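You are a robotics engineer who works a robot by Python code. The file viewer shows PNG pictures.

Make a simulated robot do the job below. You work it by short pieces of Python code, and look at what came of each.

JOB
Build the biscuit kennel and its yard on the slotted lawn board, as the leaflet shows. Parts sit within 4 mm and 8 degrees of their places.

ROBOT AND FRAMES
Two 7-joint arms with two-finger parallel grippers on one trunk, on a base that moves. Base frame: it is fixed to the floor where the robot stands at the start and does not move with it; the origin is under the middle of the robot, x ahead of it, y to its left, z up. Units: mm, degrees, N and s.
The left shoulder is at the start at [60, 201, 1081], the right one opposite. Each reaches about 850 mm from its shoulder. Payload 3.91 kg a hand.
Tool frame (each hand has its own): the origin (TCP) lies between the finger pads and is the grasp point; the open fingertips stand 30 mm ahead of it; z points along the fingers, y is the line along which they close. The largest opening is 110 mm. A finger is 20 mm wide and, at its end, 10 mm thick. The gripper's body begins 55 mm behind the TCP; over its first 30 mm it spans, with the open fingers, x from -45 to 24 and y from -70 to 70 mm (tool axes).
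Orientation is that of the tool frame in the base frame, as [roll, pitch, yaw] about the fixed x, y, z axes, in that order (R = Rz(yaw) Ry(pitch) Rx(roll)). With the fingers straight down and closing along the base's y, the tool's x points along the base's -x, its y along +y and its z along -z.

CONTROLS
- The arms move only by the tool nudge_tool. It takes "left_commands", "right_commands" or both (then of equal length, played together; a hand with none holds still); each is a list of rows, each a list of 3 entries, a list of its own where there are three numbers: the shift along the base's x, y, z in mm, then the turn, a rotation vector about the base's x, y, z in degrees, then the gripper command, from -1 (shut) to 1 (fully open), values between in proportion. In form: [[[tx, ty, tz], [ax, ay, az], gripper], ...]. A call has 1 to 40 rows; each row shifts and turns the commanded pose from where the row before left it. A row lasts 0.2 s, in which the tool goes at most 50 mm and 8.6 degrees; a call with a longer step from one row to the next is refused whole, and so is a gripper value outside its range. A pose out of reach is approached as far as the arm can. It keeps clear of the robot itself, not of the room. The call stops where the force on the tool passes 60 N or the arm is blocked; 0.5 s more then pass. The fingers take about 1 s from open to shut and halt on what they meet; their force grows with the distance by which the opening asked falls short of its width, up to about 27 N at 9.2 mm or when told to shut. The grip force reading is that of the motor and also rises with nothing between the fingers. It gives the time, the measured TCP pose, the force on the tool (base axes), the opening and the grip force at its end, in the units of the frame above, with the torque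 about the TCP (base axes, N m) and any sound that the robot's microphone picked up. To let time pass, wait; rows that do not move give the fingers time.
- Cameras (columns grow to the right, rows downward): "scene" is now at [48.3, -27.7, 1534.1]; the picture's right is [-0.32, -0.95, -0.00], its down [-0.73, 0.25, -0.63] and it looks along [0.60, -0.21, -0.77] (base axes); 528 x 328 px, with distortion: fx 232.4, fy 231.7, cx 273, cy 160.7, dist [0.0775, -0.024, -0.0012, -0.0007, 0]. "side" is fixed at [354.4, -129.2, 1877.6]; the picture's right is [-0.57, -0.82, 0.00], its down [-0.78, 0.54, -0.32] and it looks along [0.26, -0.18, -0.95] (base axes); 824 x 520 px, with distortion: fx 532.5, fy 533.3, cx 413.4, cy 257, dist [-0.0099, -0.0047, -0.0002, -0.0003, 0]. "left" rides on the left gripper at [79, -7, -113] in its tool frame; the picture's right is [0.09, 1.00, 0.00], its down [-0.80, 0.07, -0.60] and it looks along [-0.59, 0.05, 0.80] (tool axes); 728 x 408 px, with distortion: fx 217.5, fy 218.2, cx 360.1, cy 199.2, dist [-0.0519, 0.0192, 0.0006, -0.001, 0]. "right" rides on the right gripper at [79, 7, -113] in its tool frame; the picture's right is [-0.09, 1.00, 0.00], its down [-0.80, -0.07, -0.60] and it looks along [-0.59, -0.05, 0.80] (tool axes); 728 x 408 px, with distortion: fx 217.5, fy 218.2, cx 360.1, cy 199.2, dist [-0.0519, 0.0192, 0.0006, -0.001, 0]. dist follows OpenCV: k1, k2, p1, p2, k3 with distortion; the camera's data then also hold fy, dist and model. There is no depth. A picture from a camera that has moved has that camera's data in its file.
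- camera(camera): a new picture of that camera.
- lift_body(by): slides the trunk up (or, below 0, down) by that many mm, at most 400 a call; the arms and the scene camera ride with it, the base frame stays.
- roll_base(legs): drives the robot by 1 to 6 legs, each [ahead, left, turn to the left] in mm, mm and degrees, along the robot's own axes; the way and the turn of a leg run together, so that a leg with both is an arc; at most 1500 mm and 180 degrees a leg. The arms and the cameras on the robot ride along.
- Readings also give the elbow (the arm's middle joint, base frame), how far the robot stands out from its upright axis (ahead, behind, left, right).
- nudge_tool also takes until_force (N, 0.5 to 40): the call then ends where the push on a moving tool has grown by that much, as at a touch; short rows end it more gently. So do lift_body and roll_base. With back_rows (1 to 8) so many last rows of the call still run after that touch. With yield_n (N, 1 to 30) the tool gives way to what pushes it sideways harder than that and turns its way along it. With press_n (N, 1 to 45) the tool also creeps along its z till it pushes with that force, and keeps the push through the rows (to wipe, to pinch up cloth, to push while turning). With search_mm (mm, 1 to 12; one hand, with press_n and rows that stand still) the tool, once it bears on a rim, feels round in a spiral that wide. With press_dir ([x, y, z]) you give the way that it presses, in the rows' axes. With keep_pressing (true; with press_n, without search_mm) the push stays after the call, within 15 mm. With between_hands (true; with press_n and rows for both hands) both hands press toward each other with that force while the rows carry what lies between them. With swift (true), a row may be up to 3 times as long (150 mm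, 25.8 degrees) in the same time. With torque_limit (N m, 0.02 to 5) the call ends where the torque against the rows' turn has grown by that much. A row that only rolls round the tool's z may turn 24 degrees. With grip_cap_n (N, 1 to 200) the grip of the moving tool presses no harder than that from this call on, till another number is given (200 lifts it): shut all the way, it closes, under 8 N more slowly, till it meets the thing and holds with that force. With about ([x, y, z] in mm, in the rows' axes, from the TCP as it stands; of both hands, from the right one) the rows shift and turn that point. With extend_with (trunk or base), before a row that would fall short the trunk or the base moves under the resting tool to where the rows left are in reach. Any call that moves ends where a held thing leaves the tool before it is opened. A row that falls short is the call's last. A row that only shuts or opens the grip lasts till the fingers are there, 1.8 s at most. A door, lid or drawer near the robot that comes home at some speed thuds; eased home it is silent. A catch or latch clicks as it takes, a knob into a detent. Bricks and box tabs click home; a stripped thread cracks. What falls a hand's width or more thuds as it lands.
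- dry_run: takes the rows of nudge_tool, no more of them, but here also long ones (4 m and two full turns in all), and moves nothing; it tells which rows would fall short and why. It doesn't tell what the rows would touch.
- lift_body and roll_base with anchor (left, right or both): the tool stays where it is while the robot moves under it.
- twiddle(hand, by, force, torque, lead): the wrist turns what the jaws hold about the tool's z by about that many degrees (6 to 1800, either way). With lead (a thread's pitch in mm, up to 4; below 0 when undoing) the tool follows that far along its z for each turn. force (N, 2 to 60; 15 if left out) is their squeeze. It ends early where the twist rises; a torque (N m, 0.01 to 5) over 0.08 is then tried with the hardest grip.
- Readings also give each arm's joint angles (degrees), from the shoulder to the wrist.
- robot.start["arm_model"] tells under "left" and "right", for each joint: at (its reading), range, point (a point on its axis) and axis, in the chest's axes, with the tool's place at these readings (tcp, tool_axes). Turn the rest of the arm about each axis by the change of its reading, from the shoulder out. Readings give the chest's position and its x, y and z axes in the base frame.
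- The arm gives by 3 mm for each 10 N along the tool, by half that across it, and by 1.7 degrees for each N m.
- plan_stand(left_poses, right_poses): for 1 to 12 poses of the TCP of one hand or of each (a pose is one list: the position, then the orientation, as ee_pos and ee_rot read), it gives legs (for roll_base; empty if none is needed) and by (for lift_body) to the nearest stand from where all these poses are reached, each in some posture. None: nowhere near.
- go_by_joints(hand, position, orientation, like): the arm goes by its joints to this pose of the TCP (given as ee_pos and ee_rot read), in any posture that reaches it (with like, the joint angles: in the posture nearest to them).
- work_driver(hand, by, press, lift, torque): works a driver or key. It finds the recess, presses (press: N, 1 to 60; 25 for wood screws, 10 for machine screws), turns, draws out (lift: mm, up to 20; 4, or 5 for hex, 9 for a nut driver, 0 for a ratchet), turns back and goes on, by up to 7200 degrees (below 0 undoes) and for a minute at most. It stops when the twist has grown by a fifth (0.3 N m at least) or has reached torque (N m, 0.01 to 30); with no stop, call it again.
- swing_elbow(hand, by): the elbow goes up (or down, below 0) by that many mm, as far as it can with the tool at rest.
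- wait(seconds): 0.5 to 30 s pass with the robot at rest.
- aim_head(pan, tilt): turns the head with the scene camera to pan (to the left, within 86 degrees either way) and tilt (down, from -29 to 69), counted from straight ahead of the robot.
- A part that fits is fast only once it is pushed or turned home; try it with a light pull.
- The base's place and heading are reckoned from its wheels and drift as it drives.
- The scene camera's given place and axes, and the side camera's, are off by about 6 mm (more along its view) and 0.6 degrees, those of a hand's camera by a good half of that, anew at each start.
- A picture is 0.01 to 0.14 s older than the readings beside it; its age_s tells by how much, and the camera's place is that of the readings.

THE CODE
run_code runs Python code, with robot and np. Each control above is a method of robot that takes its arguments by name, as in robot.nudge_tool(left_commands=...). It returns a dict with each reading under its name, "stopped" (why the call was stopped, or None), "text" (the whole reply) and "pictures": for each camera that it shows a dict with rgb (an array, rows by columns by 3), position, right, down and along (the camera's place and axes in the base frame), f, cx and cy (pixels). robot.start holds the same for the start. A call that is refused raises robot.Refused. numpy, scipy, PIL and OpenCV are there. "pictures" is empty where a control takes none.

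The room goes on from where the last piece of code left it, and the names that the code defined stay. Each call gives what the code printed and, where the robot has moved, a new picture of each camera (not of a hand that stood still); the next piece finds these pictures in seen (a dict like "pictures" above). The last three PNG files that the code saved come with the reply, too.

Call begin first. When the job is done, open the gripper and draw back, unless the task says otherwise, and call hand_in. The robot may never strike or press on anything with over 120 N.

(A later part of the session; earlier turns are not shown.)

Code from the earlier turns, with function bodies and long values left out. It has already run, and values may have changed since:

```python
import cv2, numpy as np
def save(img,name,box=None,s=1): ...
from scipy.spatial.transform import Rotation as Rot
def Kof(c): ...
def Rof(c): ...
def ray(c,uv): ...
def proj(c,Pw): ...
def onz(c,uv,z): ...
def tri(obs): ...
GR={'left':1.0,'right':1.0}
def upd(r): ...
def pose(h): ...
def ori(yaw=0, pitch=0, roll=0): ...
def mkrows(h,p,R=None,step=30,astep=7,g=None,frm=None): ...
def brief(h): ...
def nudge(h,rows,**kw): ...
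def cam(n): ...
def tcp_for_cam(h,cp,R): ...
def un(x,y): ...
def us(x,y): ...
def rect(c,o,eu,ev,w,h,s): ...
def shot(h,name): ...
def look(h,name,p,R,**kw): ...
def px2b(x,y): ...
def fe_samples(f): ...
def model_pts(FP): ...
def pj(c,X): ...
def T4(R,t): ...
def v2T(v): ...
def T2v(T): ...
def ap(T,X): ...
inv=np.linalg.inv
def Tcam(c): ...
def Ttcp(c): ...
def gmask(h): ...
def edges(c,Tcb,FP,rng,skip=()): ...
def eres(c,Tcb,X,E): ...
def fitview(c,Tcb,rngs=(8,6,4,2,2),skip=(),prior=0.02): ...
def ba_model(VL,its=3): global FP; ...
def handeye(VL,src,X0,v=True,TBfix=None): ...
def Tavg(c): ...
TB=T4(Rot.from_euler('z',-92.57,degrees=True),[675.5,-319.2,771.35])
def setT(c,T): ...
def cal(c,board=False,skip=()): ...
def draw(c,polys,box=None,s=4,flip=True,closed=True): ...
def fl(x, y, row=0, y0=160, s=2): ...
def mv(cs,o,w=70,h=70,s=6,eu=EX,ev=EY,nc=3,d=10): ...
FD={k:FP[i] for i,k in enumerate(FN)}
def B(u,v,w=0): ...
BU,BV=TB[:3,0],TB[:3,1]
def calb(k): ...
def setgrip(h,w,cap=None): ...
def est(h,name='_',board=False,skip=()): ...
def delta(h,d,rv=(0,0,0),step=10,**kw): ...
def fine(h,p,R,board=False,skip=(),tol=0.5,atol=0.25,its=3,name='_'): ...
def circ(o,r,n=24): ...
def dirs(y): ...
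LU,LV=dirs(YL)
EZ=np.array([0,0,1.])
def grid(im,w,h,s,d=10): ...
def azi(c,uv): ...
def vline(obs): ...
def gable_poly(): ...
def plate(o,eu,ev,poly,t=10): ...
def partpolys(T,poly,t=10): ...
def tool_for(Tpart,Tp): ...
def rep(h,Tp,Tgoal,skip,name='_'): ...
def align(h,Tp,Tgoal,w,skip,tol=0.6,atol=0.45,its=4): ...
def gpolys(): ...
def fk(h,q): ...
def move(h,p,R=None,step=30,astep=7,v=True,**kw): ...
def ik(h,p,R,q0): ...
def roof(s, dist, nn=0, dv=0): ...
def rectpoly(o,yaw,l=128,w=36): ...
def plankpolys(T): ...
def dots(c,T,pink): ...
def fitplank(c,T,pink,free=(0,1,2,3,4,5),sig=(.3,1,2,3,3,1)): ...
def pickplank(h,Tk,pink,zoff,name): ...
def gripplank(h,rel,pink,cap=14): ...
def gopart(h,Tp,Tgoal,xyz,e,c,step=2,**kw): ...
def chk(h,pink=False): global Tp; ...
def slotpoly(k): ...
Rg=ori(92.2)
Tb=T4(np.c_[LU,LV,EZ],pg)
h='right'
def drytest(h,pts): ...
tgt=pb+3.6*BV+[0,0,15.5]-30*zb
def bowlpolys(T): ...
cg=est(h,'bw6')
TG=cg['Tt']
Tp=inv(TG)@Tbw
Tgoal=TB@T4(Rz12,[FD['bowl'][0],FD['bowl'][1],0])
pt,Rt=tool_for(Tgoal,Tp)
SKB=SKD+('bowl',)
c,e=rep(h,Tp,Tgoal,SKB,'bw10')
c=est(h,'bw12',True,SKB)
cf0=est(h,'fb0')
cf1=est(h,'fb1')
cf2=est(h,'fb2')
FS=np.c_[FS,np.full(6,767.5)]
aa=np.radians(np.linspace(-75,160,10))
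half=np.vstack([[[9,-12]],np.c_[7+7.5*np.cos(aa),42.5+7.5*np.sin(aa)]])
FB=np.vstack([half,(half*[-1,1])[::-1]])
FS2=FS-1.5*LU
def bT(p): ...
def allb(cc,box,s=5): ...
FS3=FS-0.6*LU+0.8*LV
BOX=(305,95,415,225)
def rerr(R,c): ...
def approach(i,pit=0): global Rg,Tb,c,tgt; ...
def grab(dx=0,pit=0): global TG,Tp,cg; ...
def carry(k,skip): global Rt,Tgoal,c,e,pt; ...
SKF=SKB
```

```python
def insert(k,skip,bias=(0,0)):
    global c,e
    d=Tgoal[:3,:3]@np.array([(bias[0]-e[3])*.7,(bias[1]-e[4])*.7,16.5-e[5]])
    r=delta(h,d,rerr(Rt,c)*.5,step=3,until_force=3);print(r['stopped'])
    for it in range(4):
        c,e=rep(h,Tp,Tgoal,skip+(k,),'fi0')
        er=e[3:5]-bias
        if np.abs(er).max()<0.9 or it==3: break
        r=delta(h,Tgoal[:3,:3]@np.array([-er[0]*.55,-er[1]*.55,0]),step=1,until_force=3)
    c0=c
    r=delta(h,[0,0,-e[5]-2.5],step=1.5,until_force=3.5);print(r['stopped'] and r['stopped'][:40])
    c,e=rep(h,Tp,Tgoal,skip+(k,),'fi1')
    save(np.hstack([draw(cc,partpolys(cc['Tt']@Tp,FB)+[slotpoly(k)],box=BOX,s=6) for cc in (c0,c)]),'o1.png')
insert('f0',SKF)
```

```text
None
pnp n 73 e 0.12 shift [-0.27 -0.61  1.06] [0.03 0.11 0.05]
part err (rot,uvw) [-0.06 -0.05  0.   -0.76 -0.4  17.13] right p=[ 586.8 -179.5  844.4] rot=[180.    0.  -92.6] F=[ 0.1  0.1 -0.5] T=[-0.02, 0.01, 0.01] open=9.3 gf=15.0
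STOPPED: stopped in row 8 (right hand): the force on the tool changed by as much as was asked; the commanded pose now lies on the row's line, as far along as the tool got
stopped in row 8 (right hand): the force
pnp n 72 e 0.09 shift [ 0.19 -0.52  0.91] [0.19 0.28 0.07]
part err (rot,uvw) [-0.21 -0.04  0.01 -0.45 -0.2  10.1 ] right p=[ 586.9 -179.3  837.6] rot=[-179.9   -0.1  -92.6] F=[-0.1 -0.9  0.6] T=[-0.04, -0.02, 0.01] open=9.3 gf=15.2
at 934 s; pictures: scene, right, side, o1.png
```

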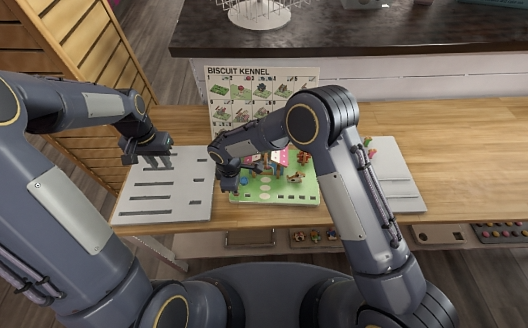

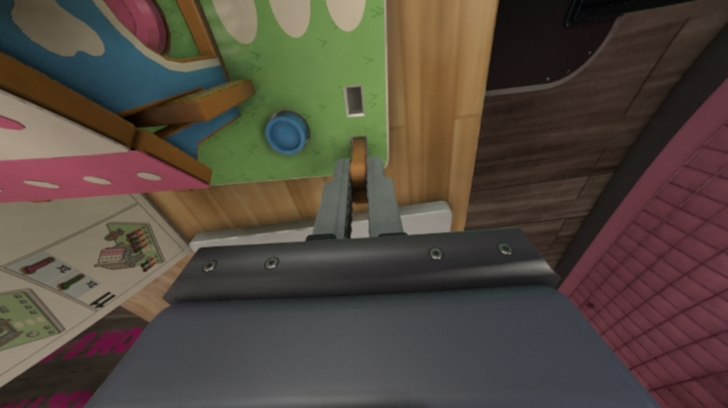

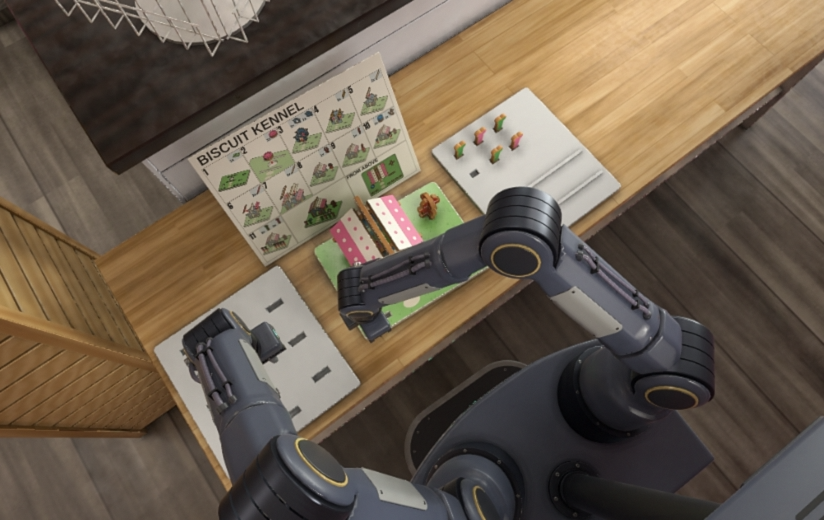

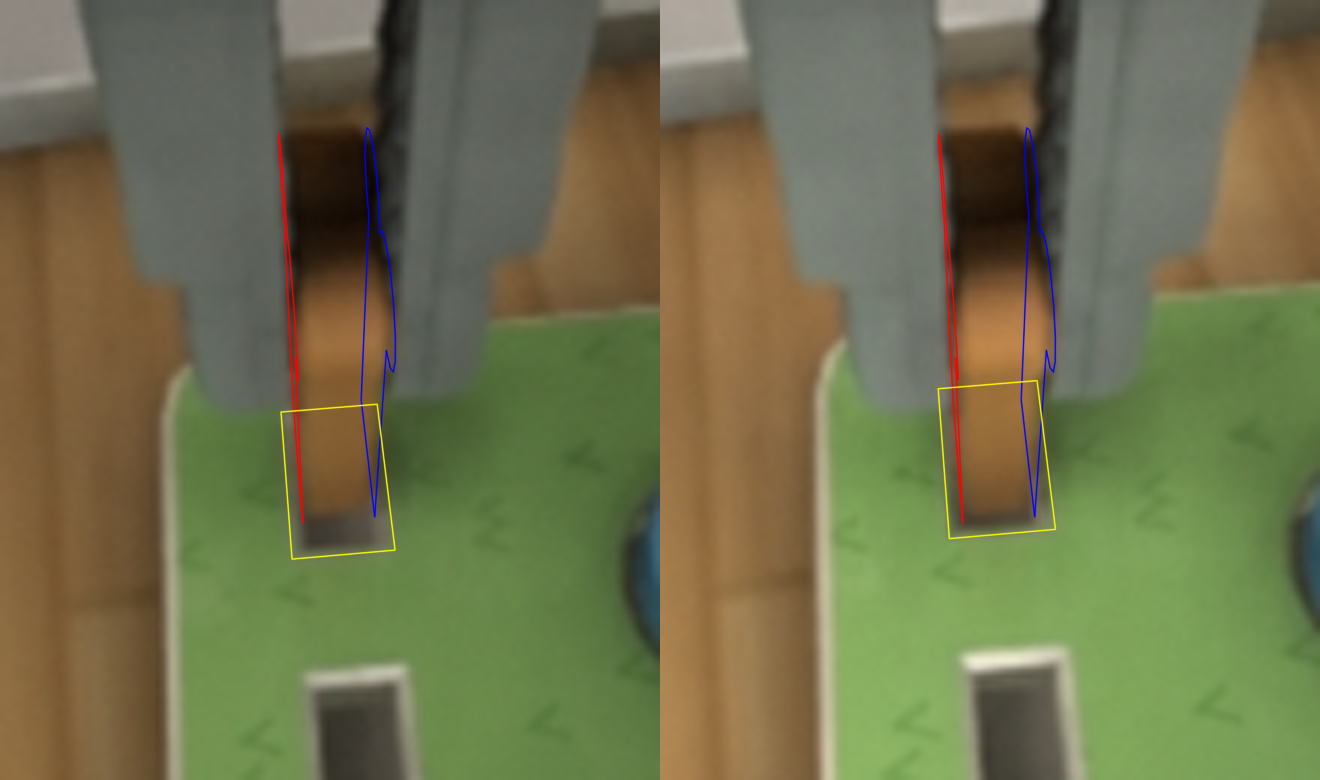

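```python
def push(k,skip,du=0,dv=0,f=3.5):
    global c,e
    if du or dv: delta(h,du*BU+dv*BV+[0,0,0.3],step=1)
    r=delta(h,[0,0,-e[5]-2.5],step=1.5,until_force=f);print(r['stopped'] and r['stopped'][:40])
    c,e=rep(h,Tp,Tgoal,skip+(k,),'fi2')
    save(draw(c,partpolys(c['Tt']@Tp,FB)+[slotpoly(k)],box=BOX,s=6),'o1.png')
push('f0',SKF,1.0,0.2)
```

```text
STOPPED: stopped in row 8 (right hand): the force on the tool changed by as much as was asked; the commanded pose now lies on the row's line, as far along as the tool got
stopped in row 8 (right hand): the force
pnp n 73 e 0.1 shift [ 0.07 -0.29  0.54] [0.15 0.17 0.11]
part err (rot,uvw) [-0.13  0.08  0.05  1.3   0.    1.18] right p=[ 587.2 -182.1  828.7] rot=[180.    0.  -92.6] F=[-0.4 -0.5 -0.3] T=[-0.02, 0.0, 0.01] open=9.3 gf=15.1
at 937 s; pictures: scene, right, side, o1.png
```

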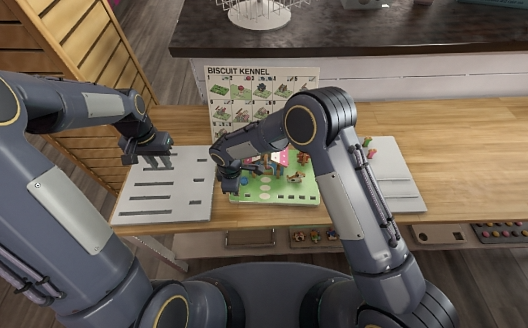

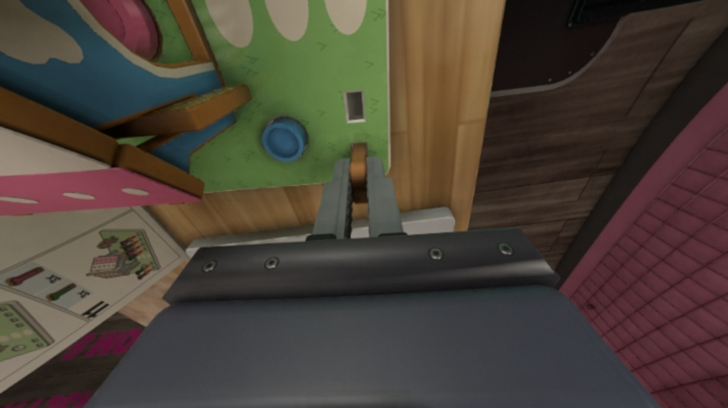

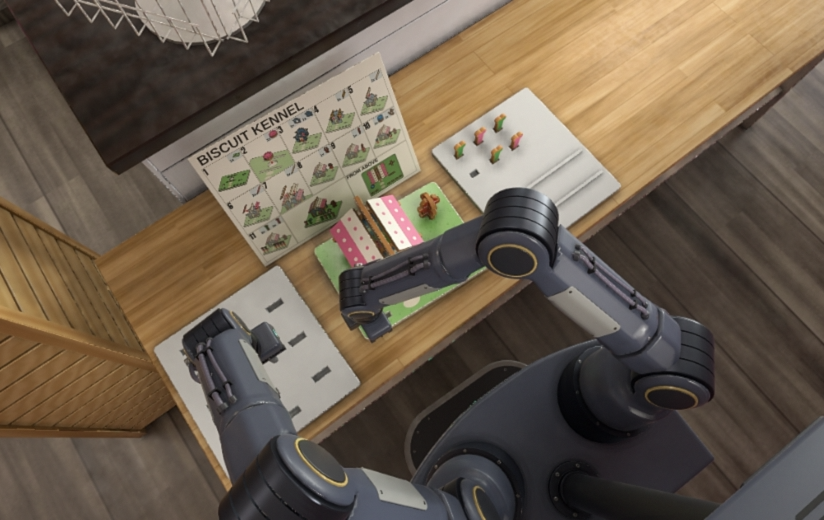

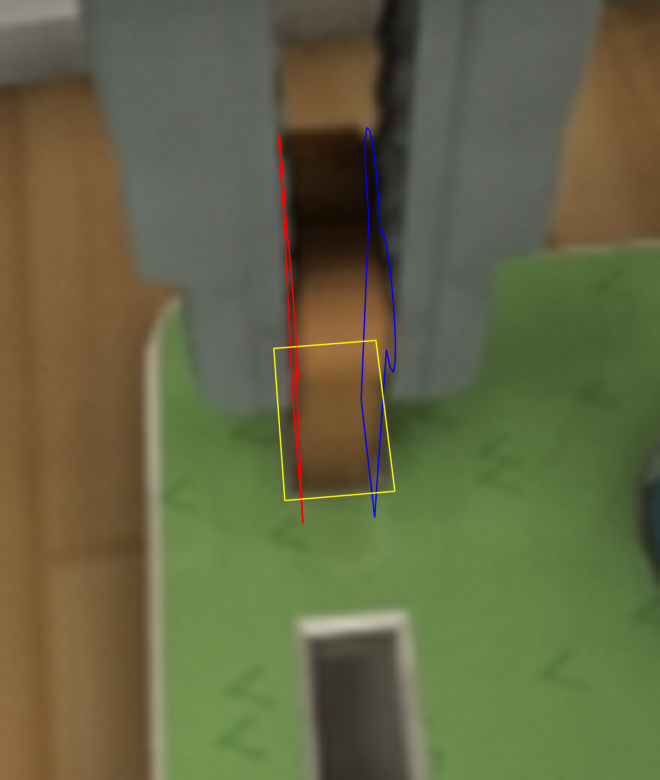

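```python
def release(k,skip):
    global c
    r=setgrip(h,30);print(brief(h))
    r=delta(h,-Rt.as_matrix()[:,2]*42,step=5,until_force=3);print(r['stopped'])
    if r['stopped']: raise RuntimeError('touch')
    c=est(h,'fr'+k,True,skip+(k,))
    save(draw(c,partpolys(Tgoal,np.maximum(FB,[-99,0]))+[slotpoly(k)],box=(315,85,405,185),s=7),'o2.png')
    p,_=pose(h);move(h,[570,p[1],925],Rt,step=20)
def back():
    p,_=pose(h);move(h,[575,-575,925],Rt,step=35);move(h,[720,-600,900],ori(92.2),step=35)
release('f0',SKF);SKF=SKF+('f0',)
back();approach(1)
```

```text
right p=[ 586.7 -180.8  828.9] rot=[180.   -0.1 -92.6] F=[-0.4  0.6  0. ] T=[-0.04, -0.02, 0.0] open=29.5 gf=0.1
None
pnp n 82 e 0.11 shift [-1.17 -0.33  0.51] [0.08 0.26 0.06]
right p=[ 569.1 -179.9  924. ] rot=[180.   -0.1 -92.6] F=[-0.2 -0.6 -0.2] T=[0.01, -0.02, -0.04] open=29.5 gf=0.1 err [-0.9  0.6 -1. ]
right p=[ 574.6 -575.   924.7] rot=[179.9   0.4 -92.6] F=[0.8 0.4 0.6] T=[-0.01, 0.01, 0.0] open=29.5 gf=0.0 err [-0.4  0.  -0.3]
right p=[ 719.4 -599.8  900.2] rot=[179.9   0.3 -87.6] F=[ 0.  -1.   1.6] T=[0.01, -0.02, 0.03] open=29.5 gf=0.0 err [-0.6  0.2  0.2]
right p=[ 753.8 -634.6  865.1] rot=[-179.7   -0.2  -87.7] F=[-0.3 -0.5 -0.1] T=[0.0, -0.02, -0.01] open=29.5 gf=0.1 err [ 0.02 -2.23 -0.4 ]
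hover [ 0.03 -1.6  39.79]
None
down [-0.06  1.54 -0.69] [-0.04  0.38  0.08]
at 951 s; pictures: scene, right, side, o2.png, o1.png
```

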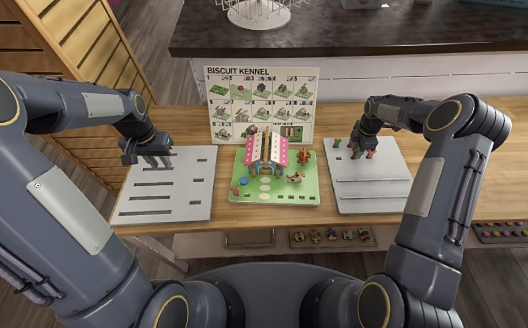

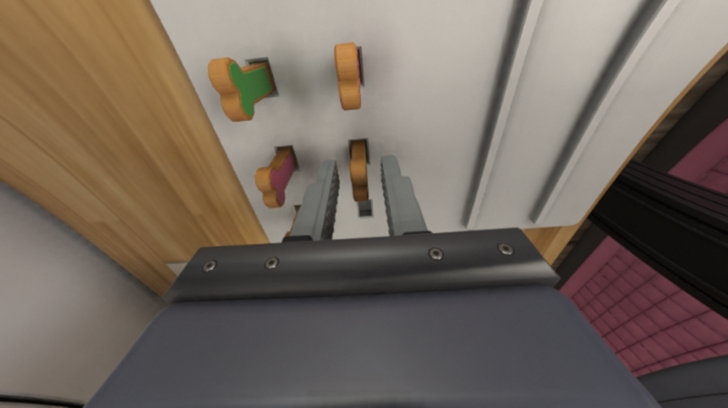

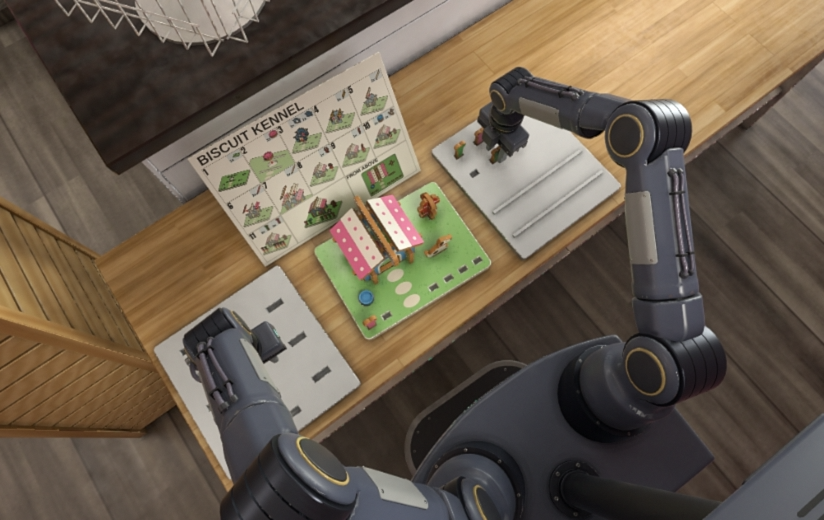

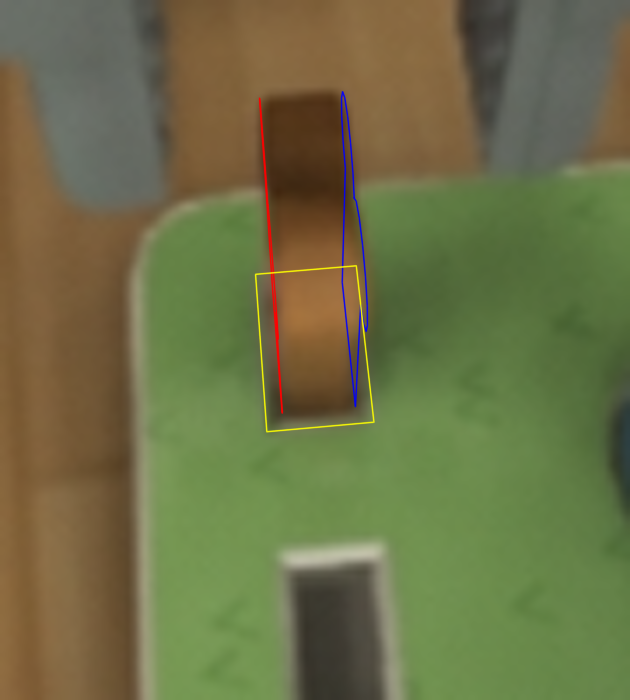

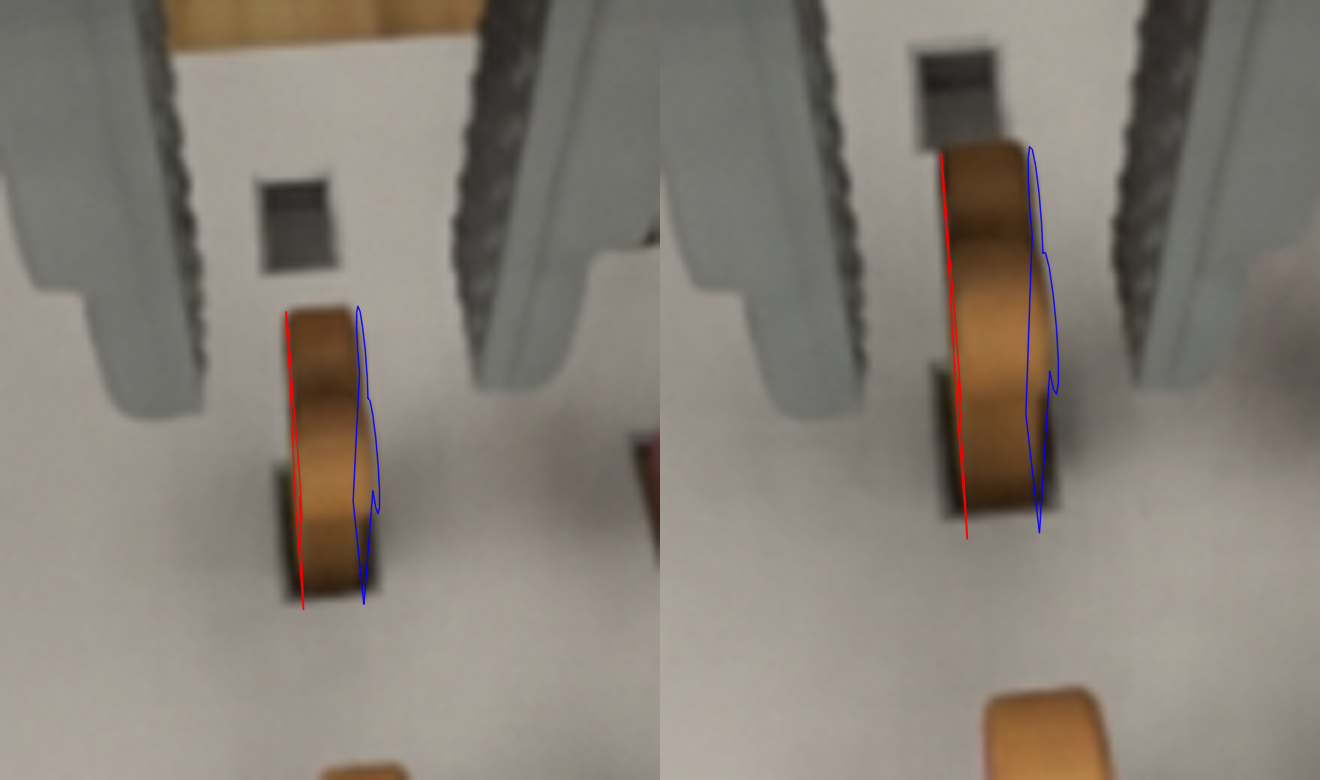

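```python
Tb=bT(FS3[1]-0.7*LU)
grab(0)
carry('f1',SKF)
insert('f1',SKF,(0.2,0))
```

```text
right p=[ 755.2 -630.9  825.6] rot=[179.9  -0.1 -87.7] F=[ 0.7  0.1 -0.7] T=[0.04, -0.02, -0.03] open=9.8 gf=12.8
Tp raw [ 0.74  1.12 58.05] right p=[ 755.3 -630.9  825.7] rot=[179.9  -0.1 -87.7] F=[-0.1  0.7  0.4] T=[-0.01, -0.04, 0.0] open=9.8 gf=13.2
None right p=[ 753.6 -632.6  846.1] rot=[179.9  -0.1 -87.7] F=[-0.5  0.2 -1.1] T=[0.02, 0.0, 0.0] open=9.8 gf=12.4
right p=[ 572.  -631.7  929.3] rot=[180.   -0.3 -92.7] F=[0.1 0.7 0.1] T=[-0.01, -0.02, 0.04] open=9.8 gf=12.6 err [ 2.  -0.3 -0.7]
right p=[ 570.1 -216.9  924.6] rot=[179.8   0.  -92.6] F=[0.1 0.  0.3] T=[0.0, 0.03, -0.01] open=9.8 gf=12.9 err [ 0.1  -0.09 -0.4 ]
right p=[ 586.  -218.3  871.9] rot=[-179.8   -0.1  -92.5] F=[-0.7 -0.1 -0.1] T=[-0.02, -0.03, 0.0] open=9.8 gf=13.0 err [ 0.8  -1.49  0.5 ]
pnp n 123 e 0.1 shift [ 0.23 -0.11 -0.12] [-0.05 -0.05  0.03]
part err (rot,uvw) [ 0.25 -0.02  0.03  0.87  0.66 42.63] right p=[ 585.6 -218.1  872.1] rot=[-179.8   -0.1  -92.5] F=[ 0.3  0.2 -0.7] T=[0.01, -0.01, 0.01] open=9.8 gf=12.5
None
pnp n 108 e 0.08 shift [-0.12 -0.11 -0.46] [-0.16 -0.15 -0.1 ]
part err (rot,uvw) [ 0.39 -0.15 -0.06 -0.28  1.3  15.97] right p=[ 586.7 -216.7  845.3] rot=[-179.8   -0.1  -92.5] F=[-0.4  0.5 -0.1] T=[-0.05, -0.02, 0.04] open=9.8 gf=12.5
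pnp n 108 e 0.11 shift [ 0.11 -0.21  0.29] [-0.2  -0.2  -0.04]
part err (rot,uvw) [ 0.45 -0.17 -0.03 -0.05  0.12 16.26] right p=[ 585.3 -216.7  845.9] rot=[-179.8   -0.1  -92.5] F=[-0.6 -0.2 -0.1] T=[0.0, 0.01, 0.0] open=9.8 gf=12.9
None
pnp n 108 e 0.1 shift [0.13 0.07 0.18] [-0.   -0.18 -0.02]
part err (rot,uvw) [ 0.44  0.1  -0.02  0.33 -0.25 -0.79] right p=[ 584.4 -217.8  828.4] rot=[-179.8    0.   -92.5] F=[-0.6  1.1  2. ] T=[0.04, -0.02, -0.01] open=9.8 gf=12.9
at 971 s; pictures: scene, right, side, o1.png
```

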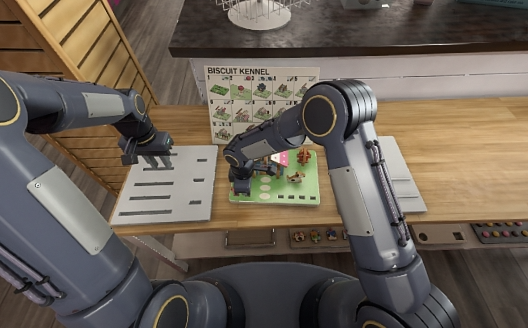

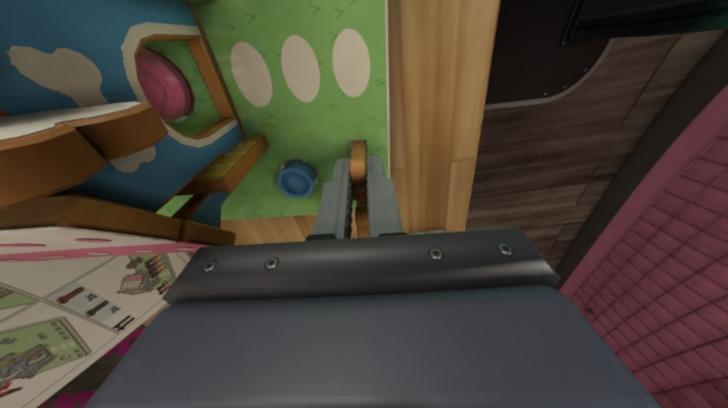

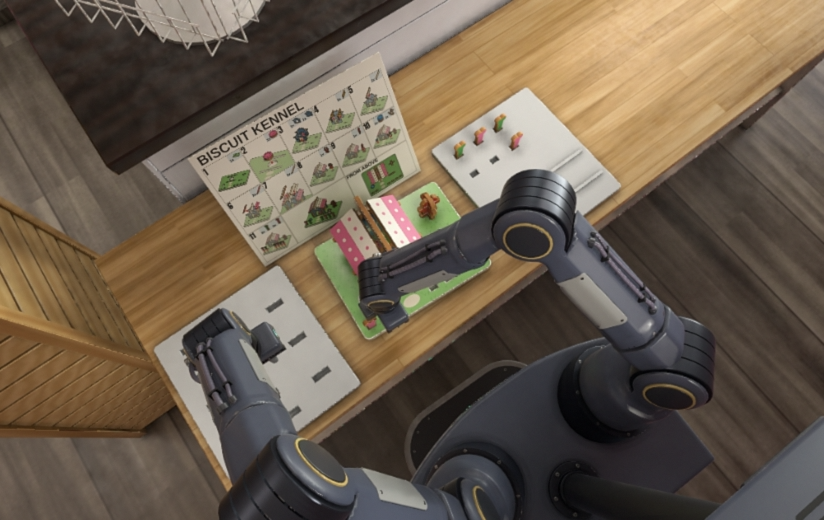

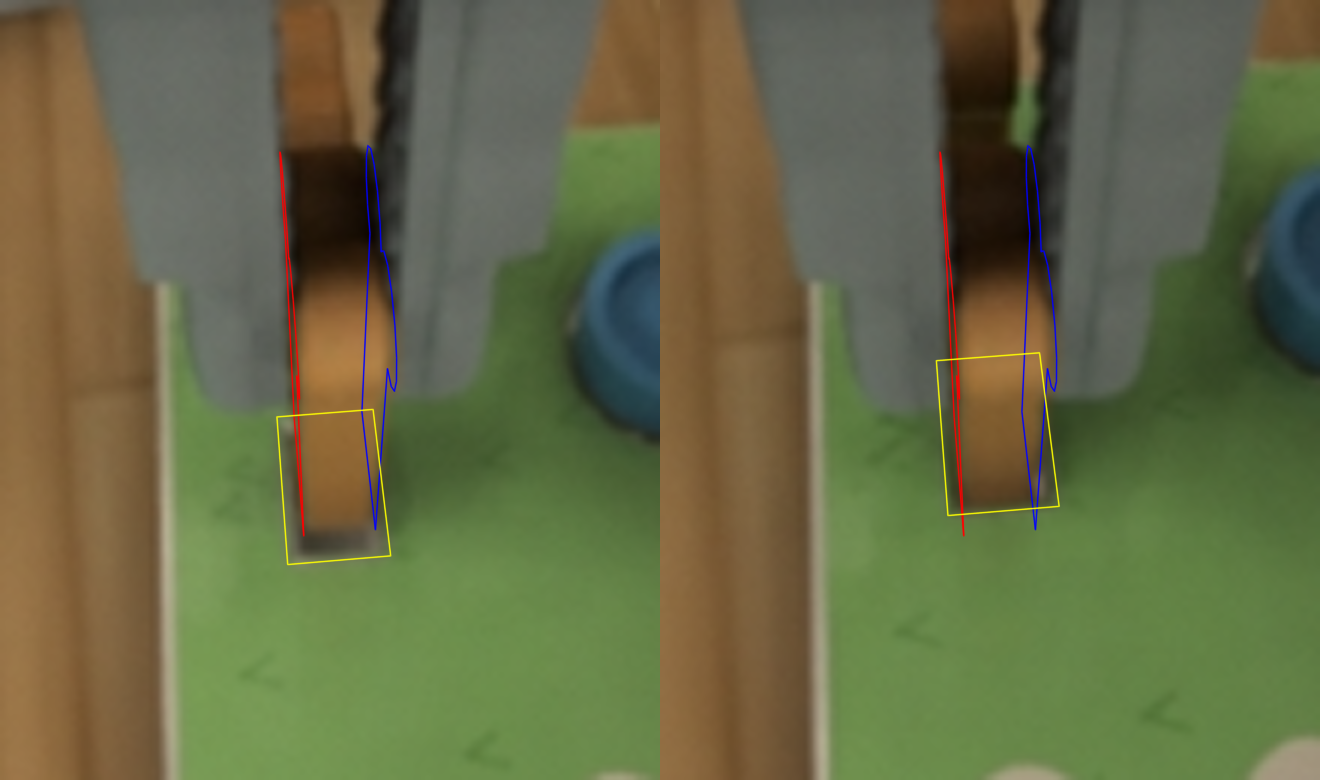

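```python
release('f1',SKF);SKF=SKF+('f1',)
FS3=FS3-0.7*LU
back();approach(3,15)
```

```text
right p=[ 584.6 -217.7  827.8] rot=[-179.8   -0.1  -92.5] F=[-0.1 -0.2  1.1] T=[-0.02, -0.03, -0.04] open=29.7 gf=0.0
None
pnp n 108 e 0.11 shift [-0.53 -0.24 -0.07] [-0.09  0.01 -0.06]
right p=[ 567.9 -216.5  926.5] rot=[179.7  -0.1 -92.6] F=[0.2 0.2 0.3] T=[0.0, 0.0, 0.05] open=29.7 gf=0.0 err [-2.1 -0.1  1.5]
right p=[ 573.4 -576.4  924.3] rot=[-179.7    0.1  -92.6] F=[-0.4 -0.2  0.3] T=[0.01, -0.04, 0.04] open=29.7 gf=0.1 err [-1.6 -1.4 -0.7]
right p=[ 721.2 -599.   900.6] rot=[179.8   0.  -88.2] F=[0.1 0.3 0.8] T=[0.01, 0.0, -0.02] open=29.7 gf=0.1 err [1.2 1.  0.6]
right p=[ 811.5 -575.5  865.2] rot=[-179.9   15.   -87.6] F=[ 0.   0.  -0.4] T=[0.01, -0.02, 0.02] open=29.7 gf=0.0 err [ 0.53 -0.07  0.72]
hover [ 0.99  0.06 39.86]
None
down [-0.18  0.43  0.23] [-0.08 -0.19  0.11]
at 986 s; pictures: scene, right, side, o2.png, o1.png
```

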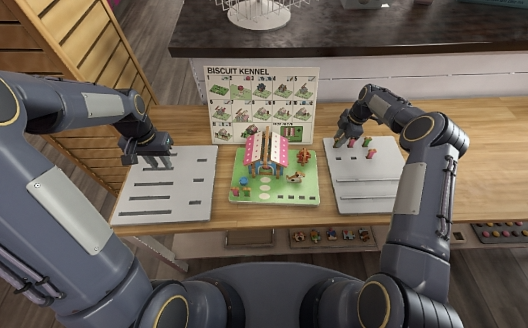

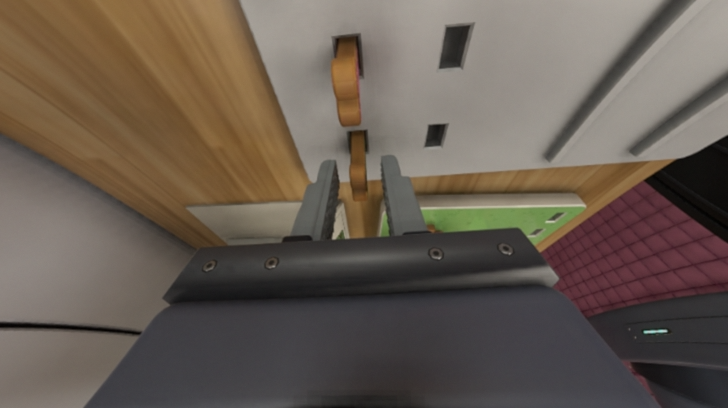

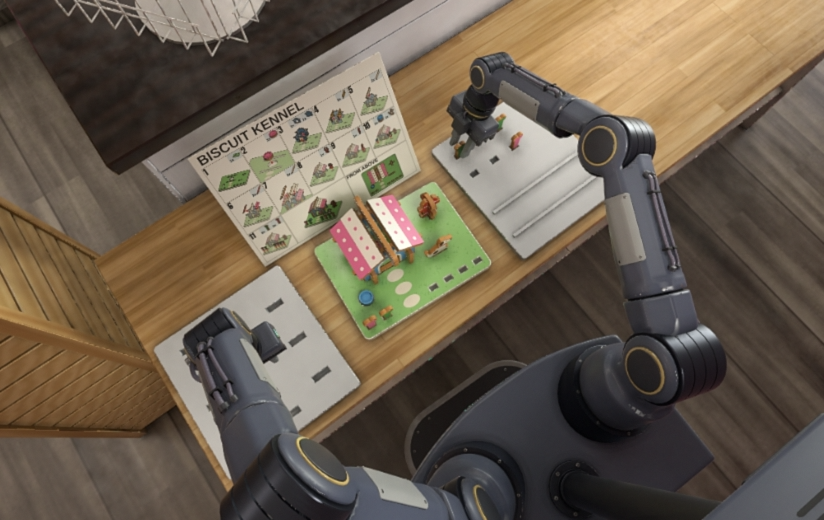

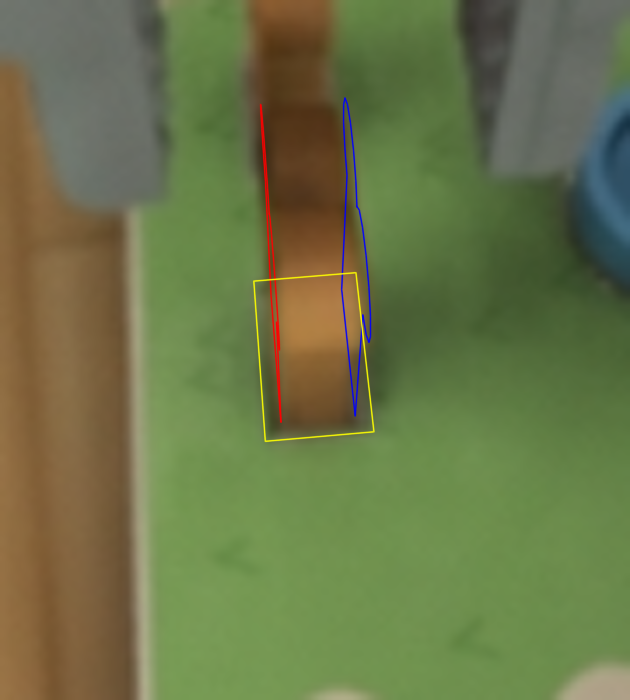

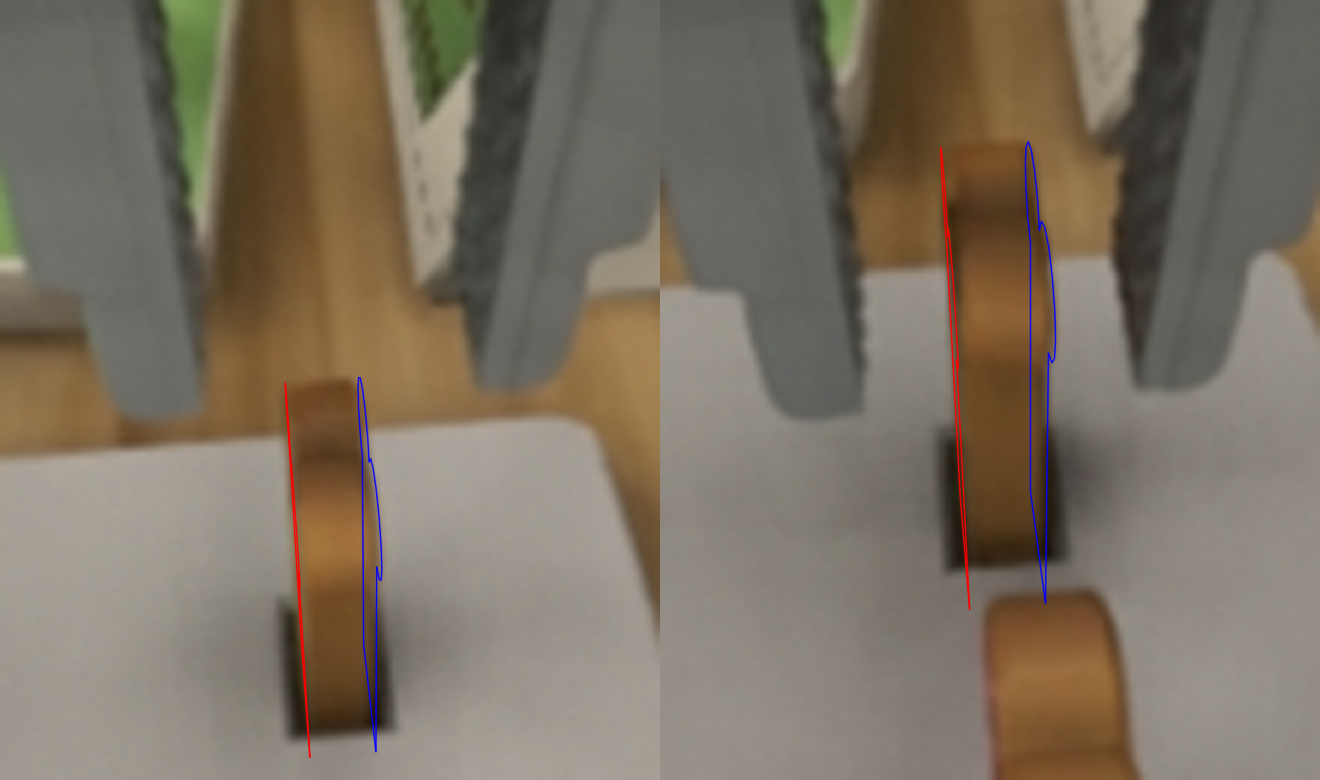

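```python
grab(0)
carry('f2',SKF)
insert('f2',SKF,(0.2,0))
```

```text
right p=[ 811.1 -574.3  824.7] rot=[180.   15.  -87.7] F=[ 0.6  0.4 -0.8] T=[0.01, -0.03, -0.01] open=9.8 gf=15.8
Tp raw [10.1   0.09 55.72] right p=[ 811.2 -574.3  824.7] rot=[180.   15.  -87.7] F=[-0.1  0.   0.1] T=[0.0, 0.03, 0.01] open=9.7 gf=15.9
None right p=[ 811.3 -574.5  843.7] rot=[180.   15.  -87.7] F=[0.  0.3 0. ] T=[0.01, -0.02, -0.02] open=9.7 gf=15.9
right p=[ 571.6 -576.   932.1] rot=[-179.9   15.   -92.4] F=[-0.3 -0.1  0.1] T=[-0.02, 0.01, 0.01] open=9.7 gf=15.5 err [ 1.6 -0.4  2.1]
right p=[ 566.4 -338.9  922.8] rot=[-179.9   14.9  -92.4] F=[ 1.  -0.3 -0.1] T=[0.0, -0.02, 0.05] open=9.7 gf=15.8 err [-3.6  1.4 -2.2]
right p=[ 579.2 -341.1  870.2] rot=[179.9  14.9 -92.9] F=[-0.6 -0.2  0.4] T=[0.0, -0.01, -0.02] open=9.7 gf=15.7 err [-0.52 -0.8   0.41]
pnp n 120 e 0.11 shift [ 0.35 -0.78 -0.59] [ 0.03 -0.04  0.1 ]
part err (rot,uvw) [ 0.04 -0.06 -0.25  1.17  0.21 42.54] right p=[ 578.9 -341.   870.6] rot=[-180.    14.9  -92.9] F=[-0.4 -0.7 -0.7] T=[0.02, -0.02, 0.0] open=9.7 gf=16.1
None
pnp n 80 e 0.09 shift [ 0.62 -1.28  0.69] [ 0.02 -0.06  0.02]
part err (rot,uvw) [ 0.05 -0.07 -0.3   0.42  1.49 16.66] right p=[ 580.3 -340.6  843.4] rot=[-180.    14.9  -92.9] F=[ 0.4 -0.4  0.4] T=[0.02, 0.01, 0.05] open=9.7 gf=15.5
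pnp n 80 e 0.1 shift [ 0.6  -0.36  1.08] [-0.09 -0.06  0.09]
part err (rot,uvw) [ 0.06 -0.22 -0.26  0.02  1.32 16.22] right p=[ 580.2 -340.2  842.7] rot=[-180.    14.9  -92.9] F=[ 0.6 -0.3  0.5] T=[-0.01, -0.02, 0.02] open=9.7 gf=15.0
pnp n 79 e 0.1 shift [-0.75 -0.41  0.44] [0.03 0.05 0.03]
part err (rot,uvw) [-0.04 -0.06 -0.29 -0.37  0.24 16.52] right p=[ 580.9 -339.4  843.7] rot=[-180.    14.9  -92.9] F=[-0.6 -0.2 -0.1] T=[-0.03, 0.03, -0.03] open=9.7 gf=15.5
STOPPED: stopped in row 12 (right hand): the force on the tool changed by as much as was asked; the commanded pose now lies on the row's line, as far along as the tool got
stopped in row 12 (right hand): the forc
pnp n 85 e 0.12 shift [ 0.78 -0.14  0.27] [-0.03  0.04  0.08]
part err (rot,uvw) [ 0.05 -0.36 -0.2   0.37 -0.36  1.38] right p=[ 578.5 -340.5  828.9] rot=[-179.9   14.6  -92.8] F=[ 0.9 -1.1 -1.3] T=[-0.09, -0.02, 0.02] open=9.7 gf=15.4
at 1006 s; pictures: scene, right, side, o1.png
```

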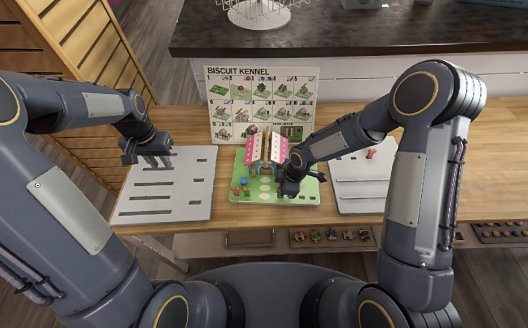

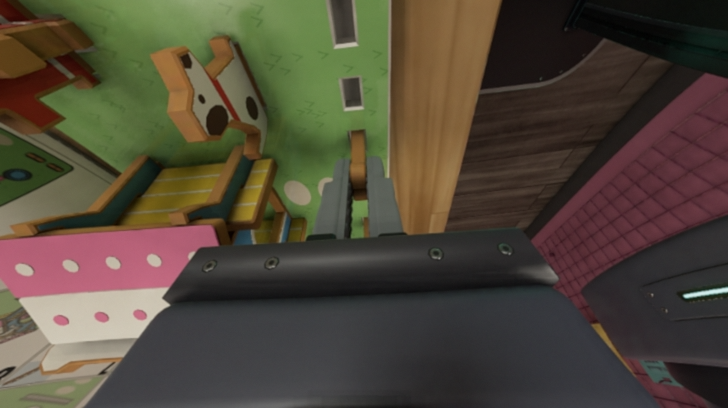

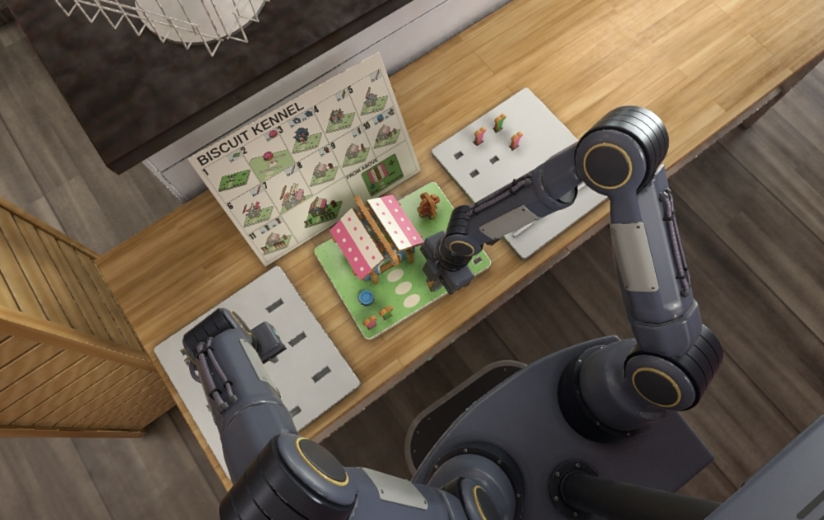

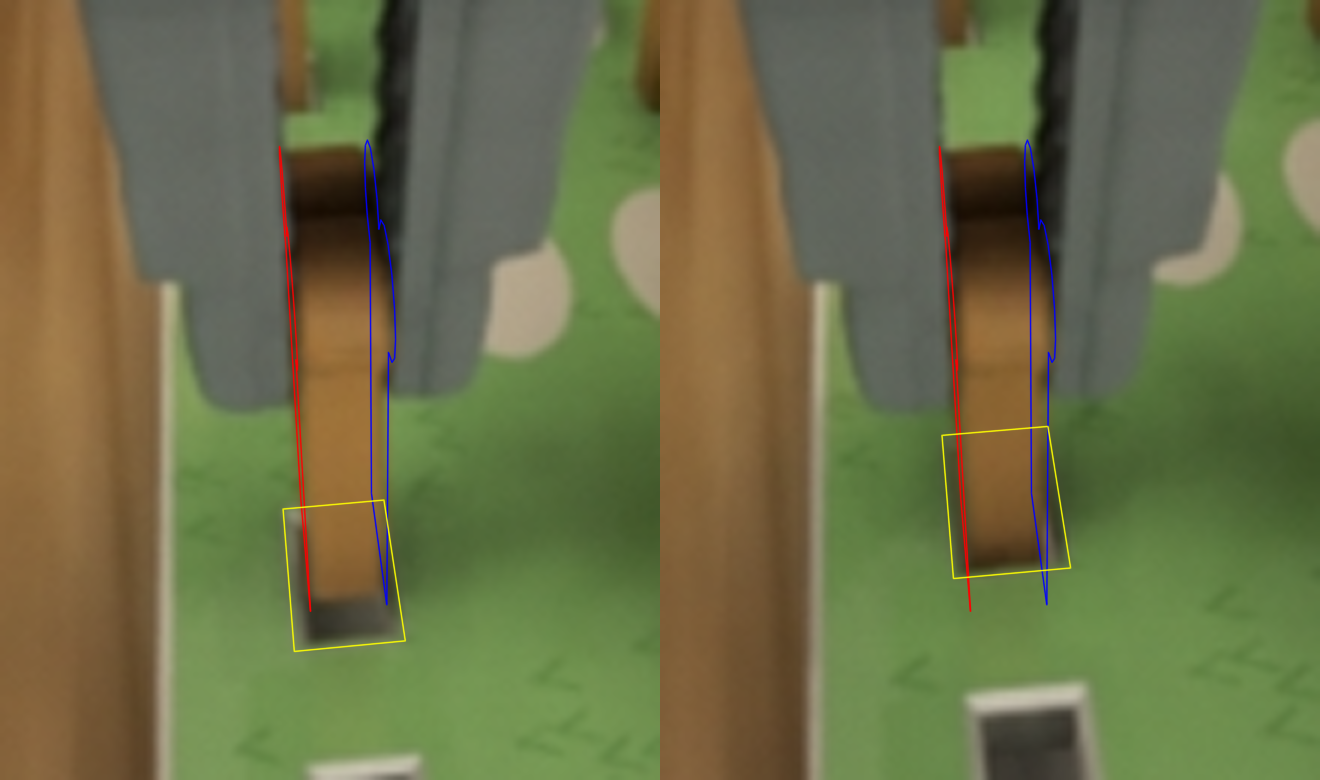

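```python
release('f2',SKF);SKF=SKF+('f2',)
back();approach(2,10)
```

```text
right p=[ 581.  -339.   827.3] rot=[179.9  15.1 -92.9] F=[ 0.1 -0.4  0.5] T=[-0.01, -0.04, -0.03] open=29.6 gf=0.0
None
pnp n 119 e 0.11 shift [ 0.58 -0.87 -0.38] [0.03 0.06 0.06]
right p=[ 570.3 -351.6  923.7] rot=[179.7  15.1 -92.5] F=[-0.5  0.6 -0.5] T=[0.0, -0.01, 0.0] open=29.6 gf=0.0 err [ 0.3 -1.8 -1.3]
right p=[ 574.6 -575.3  924. ] rot=[179.8  14.8 -92.4] F=[ 0.2  0.4 -0.6] T=[0.04, 0.02, 0.0] open=29.6 gf=0.0 err [-0.4 -0.3 -1. ]
right p=[ 722.  -598.4  899.6] rot=[-179.8   -0.3  -87.9] F=[0.1 0.  0.3] T=[0.0, 0.03, -0.02] open=29.6 gf=0.0 err [ 2.   1.6 -0.4]
right p=[ 754.4 -696.5  866.3] rot=[-179.9   10.   -87.9] F=[ 0.6 -0.1  0.3] T=[0.04, 0.03, 0.0] open=29.6 gf=0.1 err [-1.47 -1.62  1.26]
hover [-1.88 -0.77 40.62]
None
down [ 0.01 -1.06 -0.47] [-0.01 -0.1  -0.16]
at 1019 s; pictures: scene, right, side, o2.png, o1.png
```

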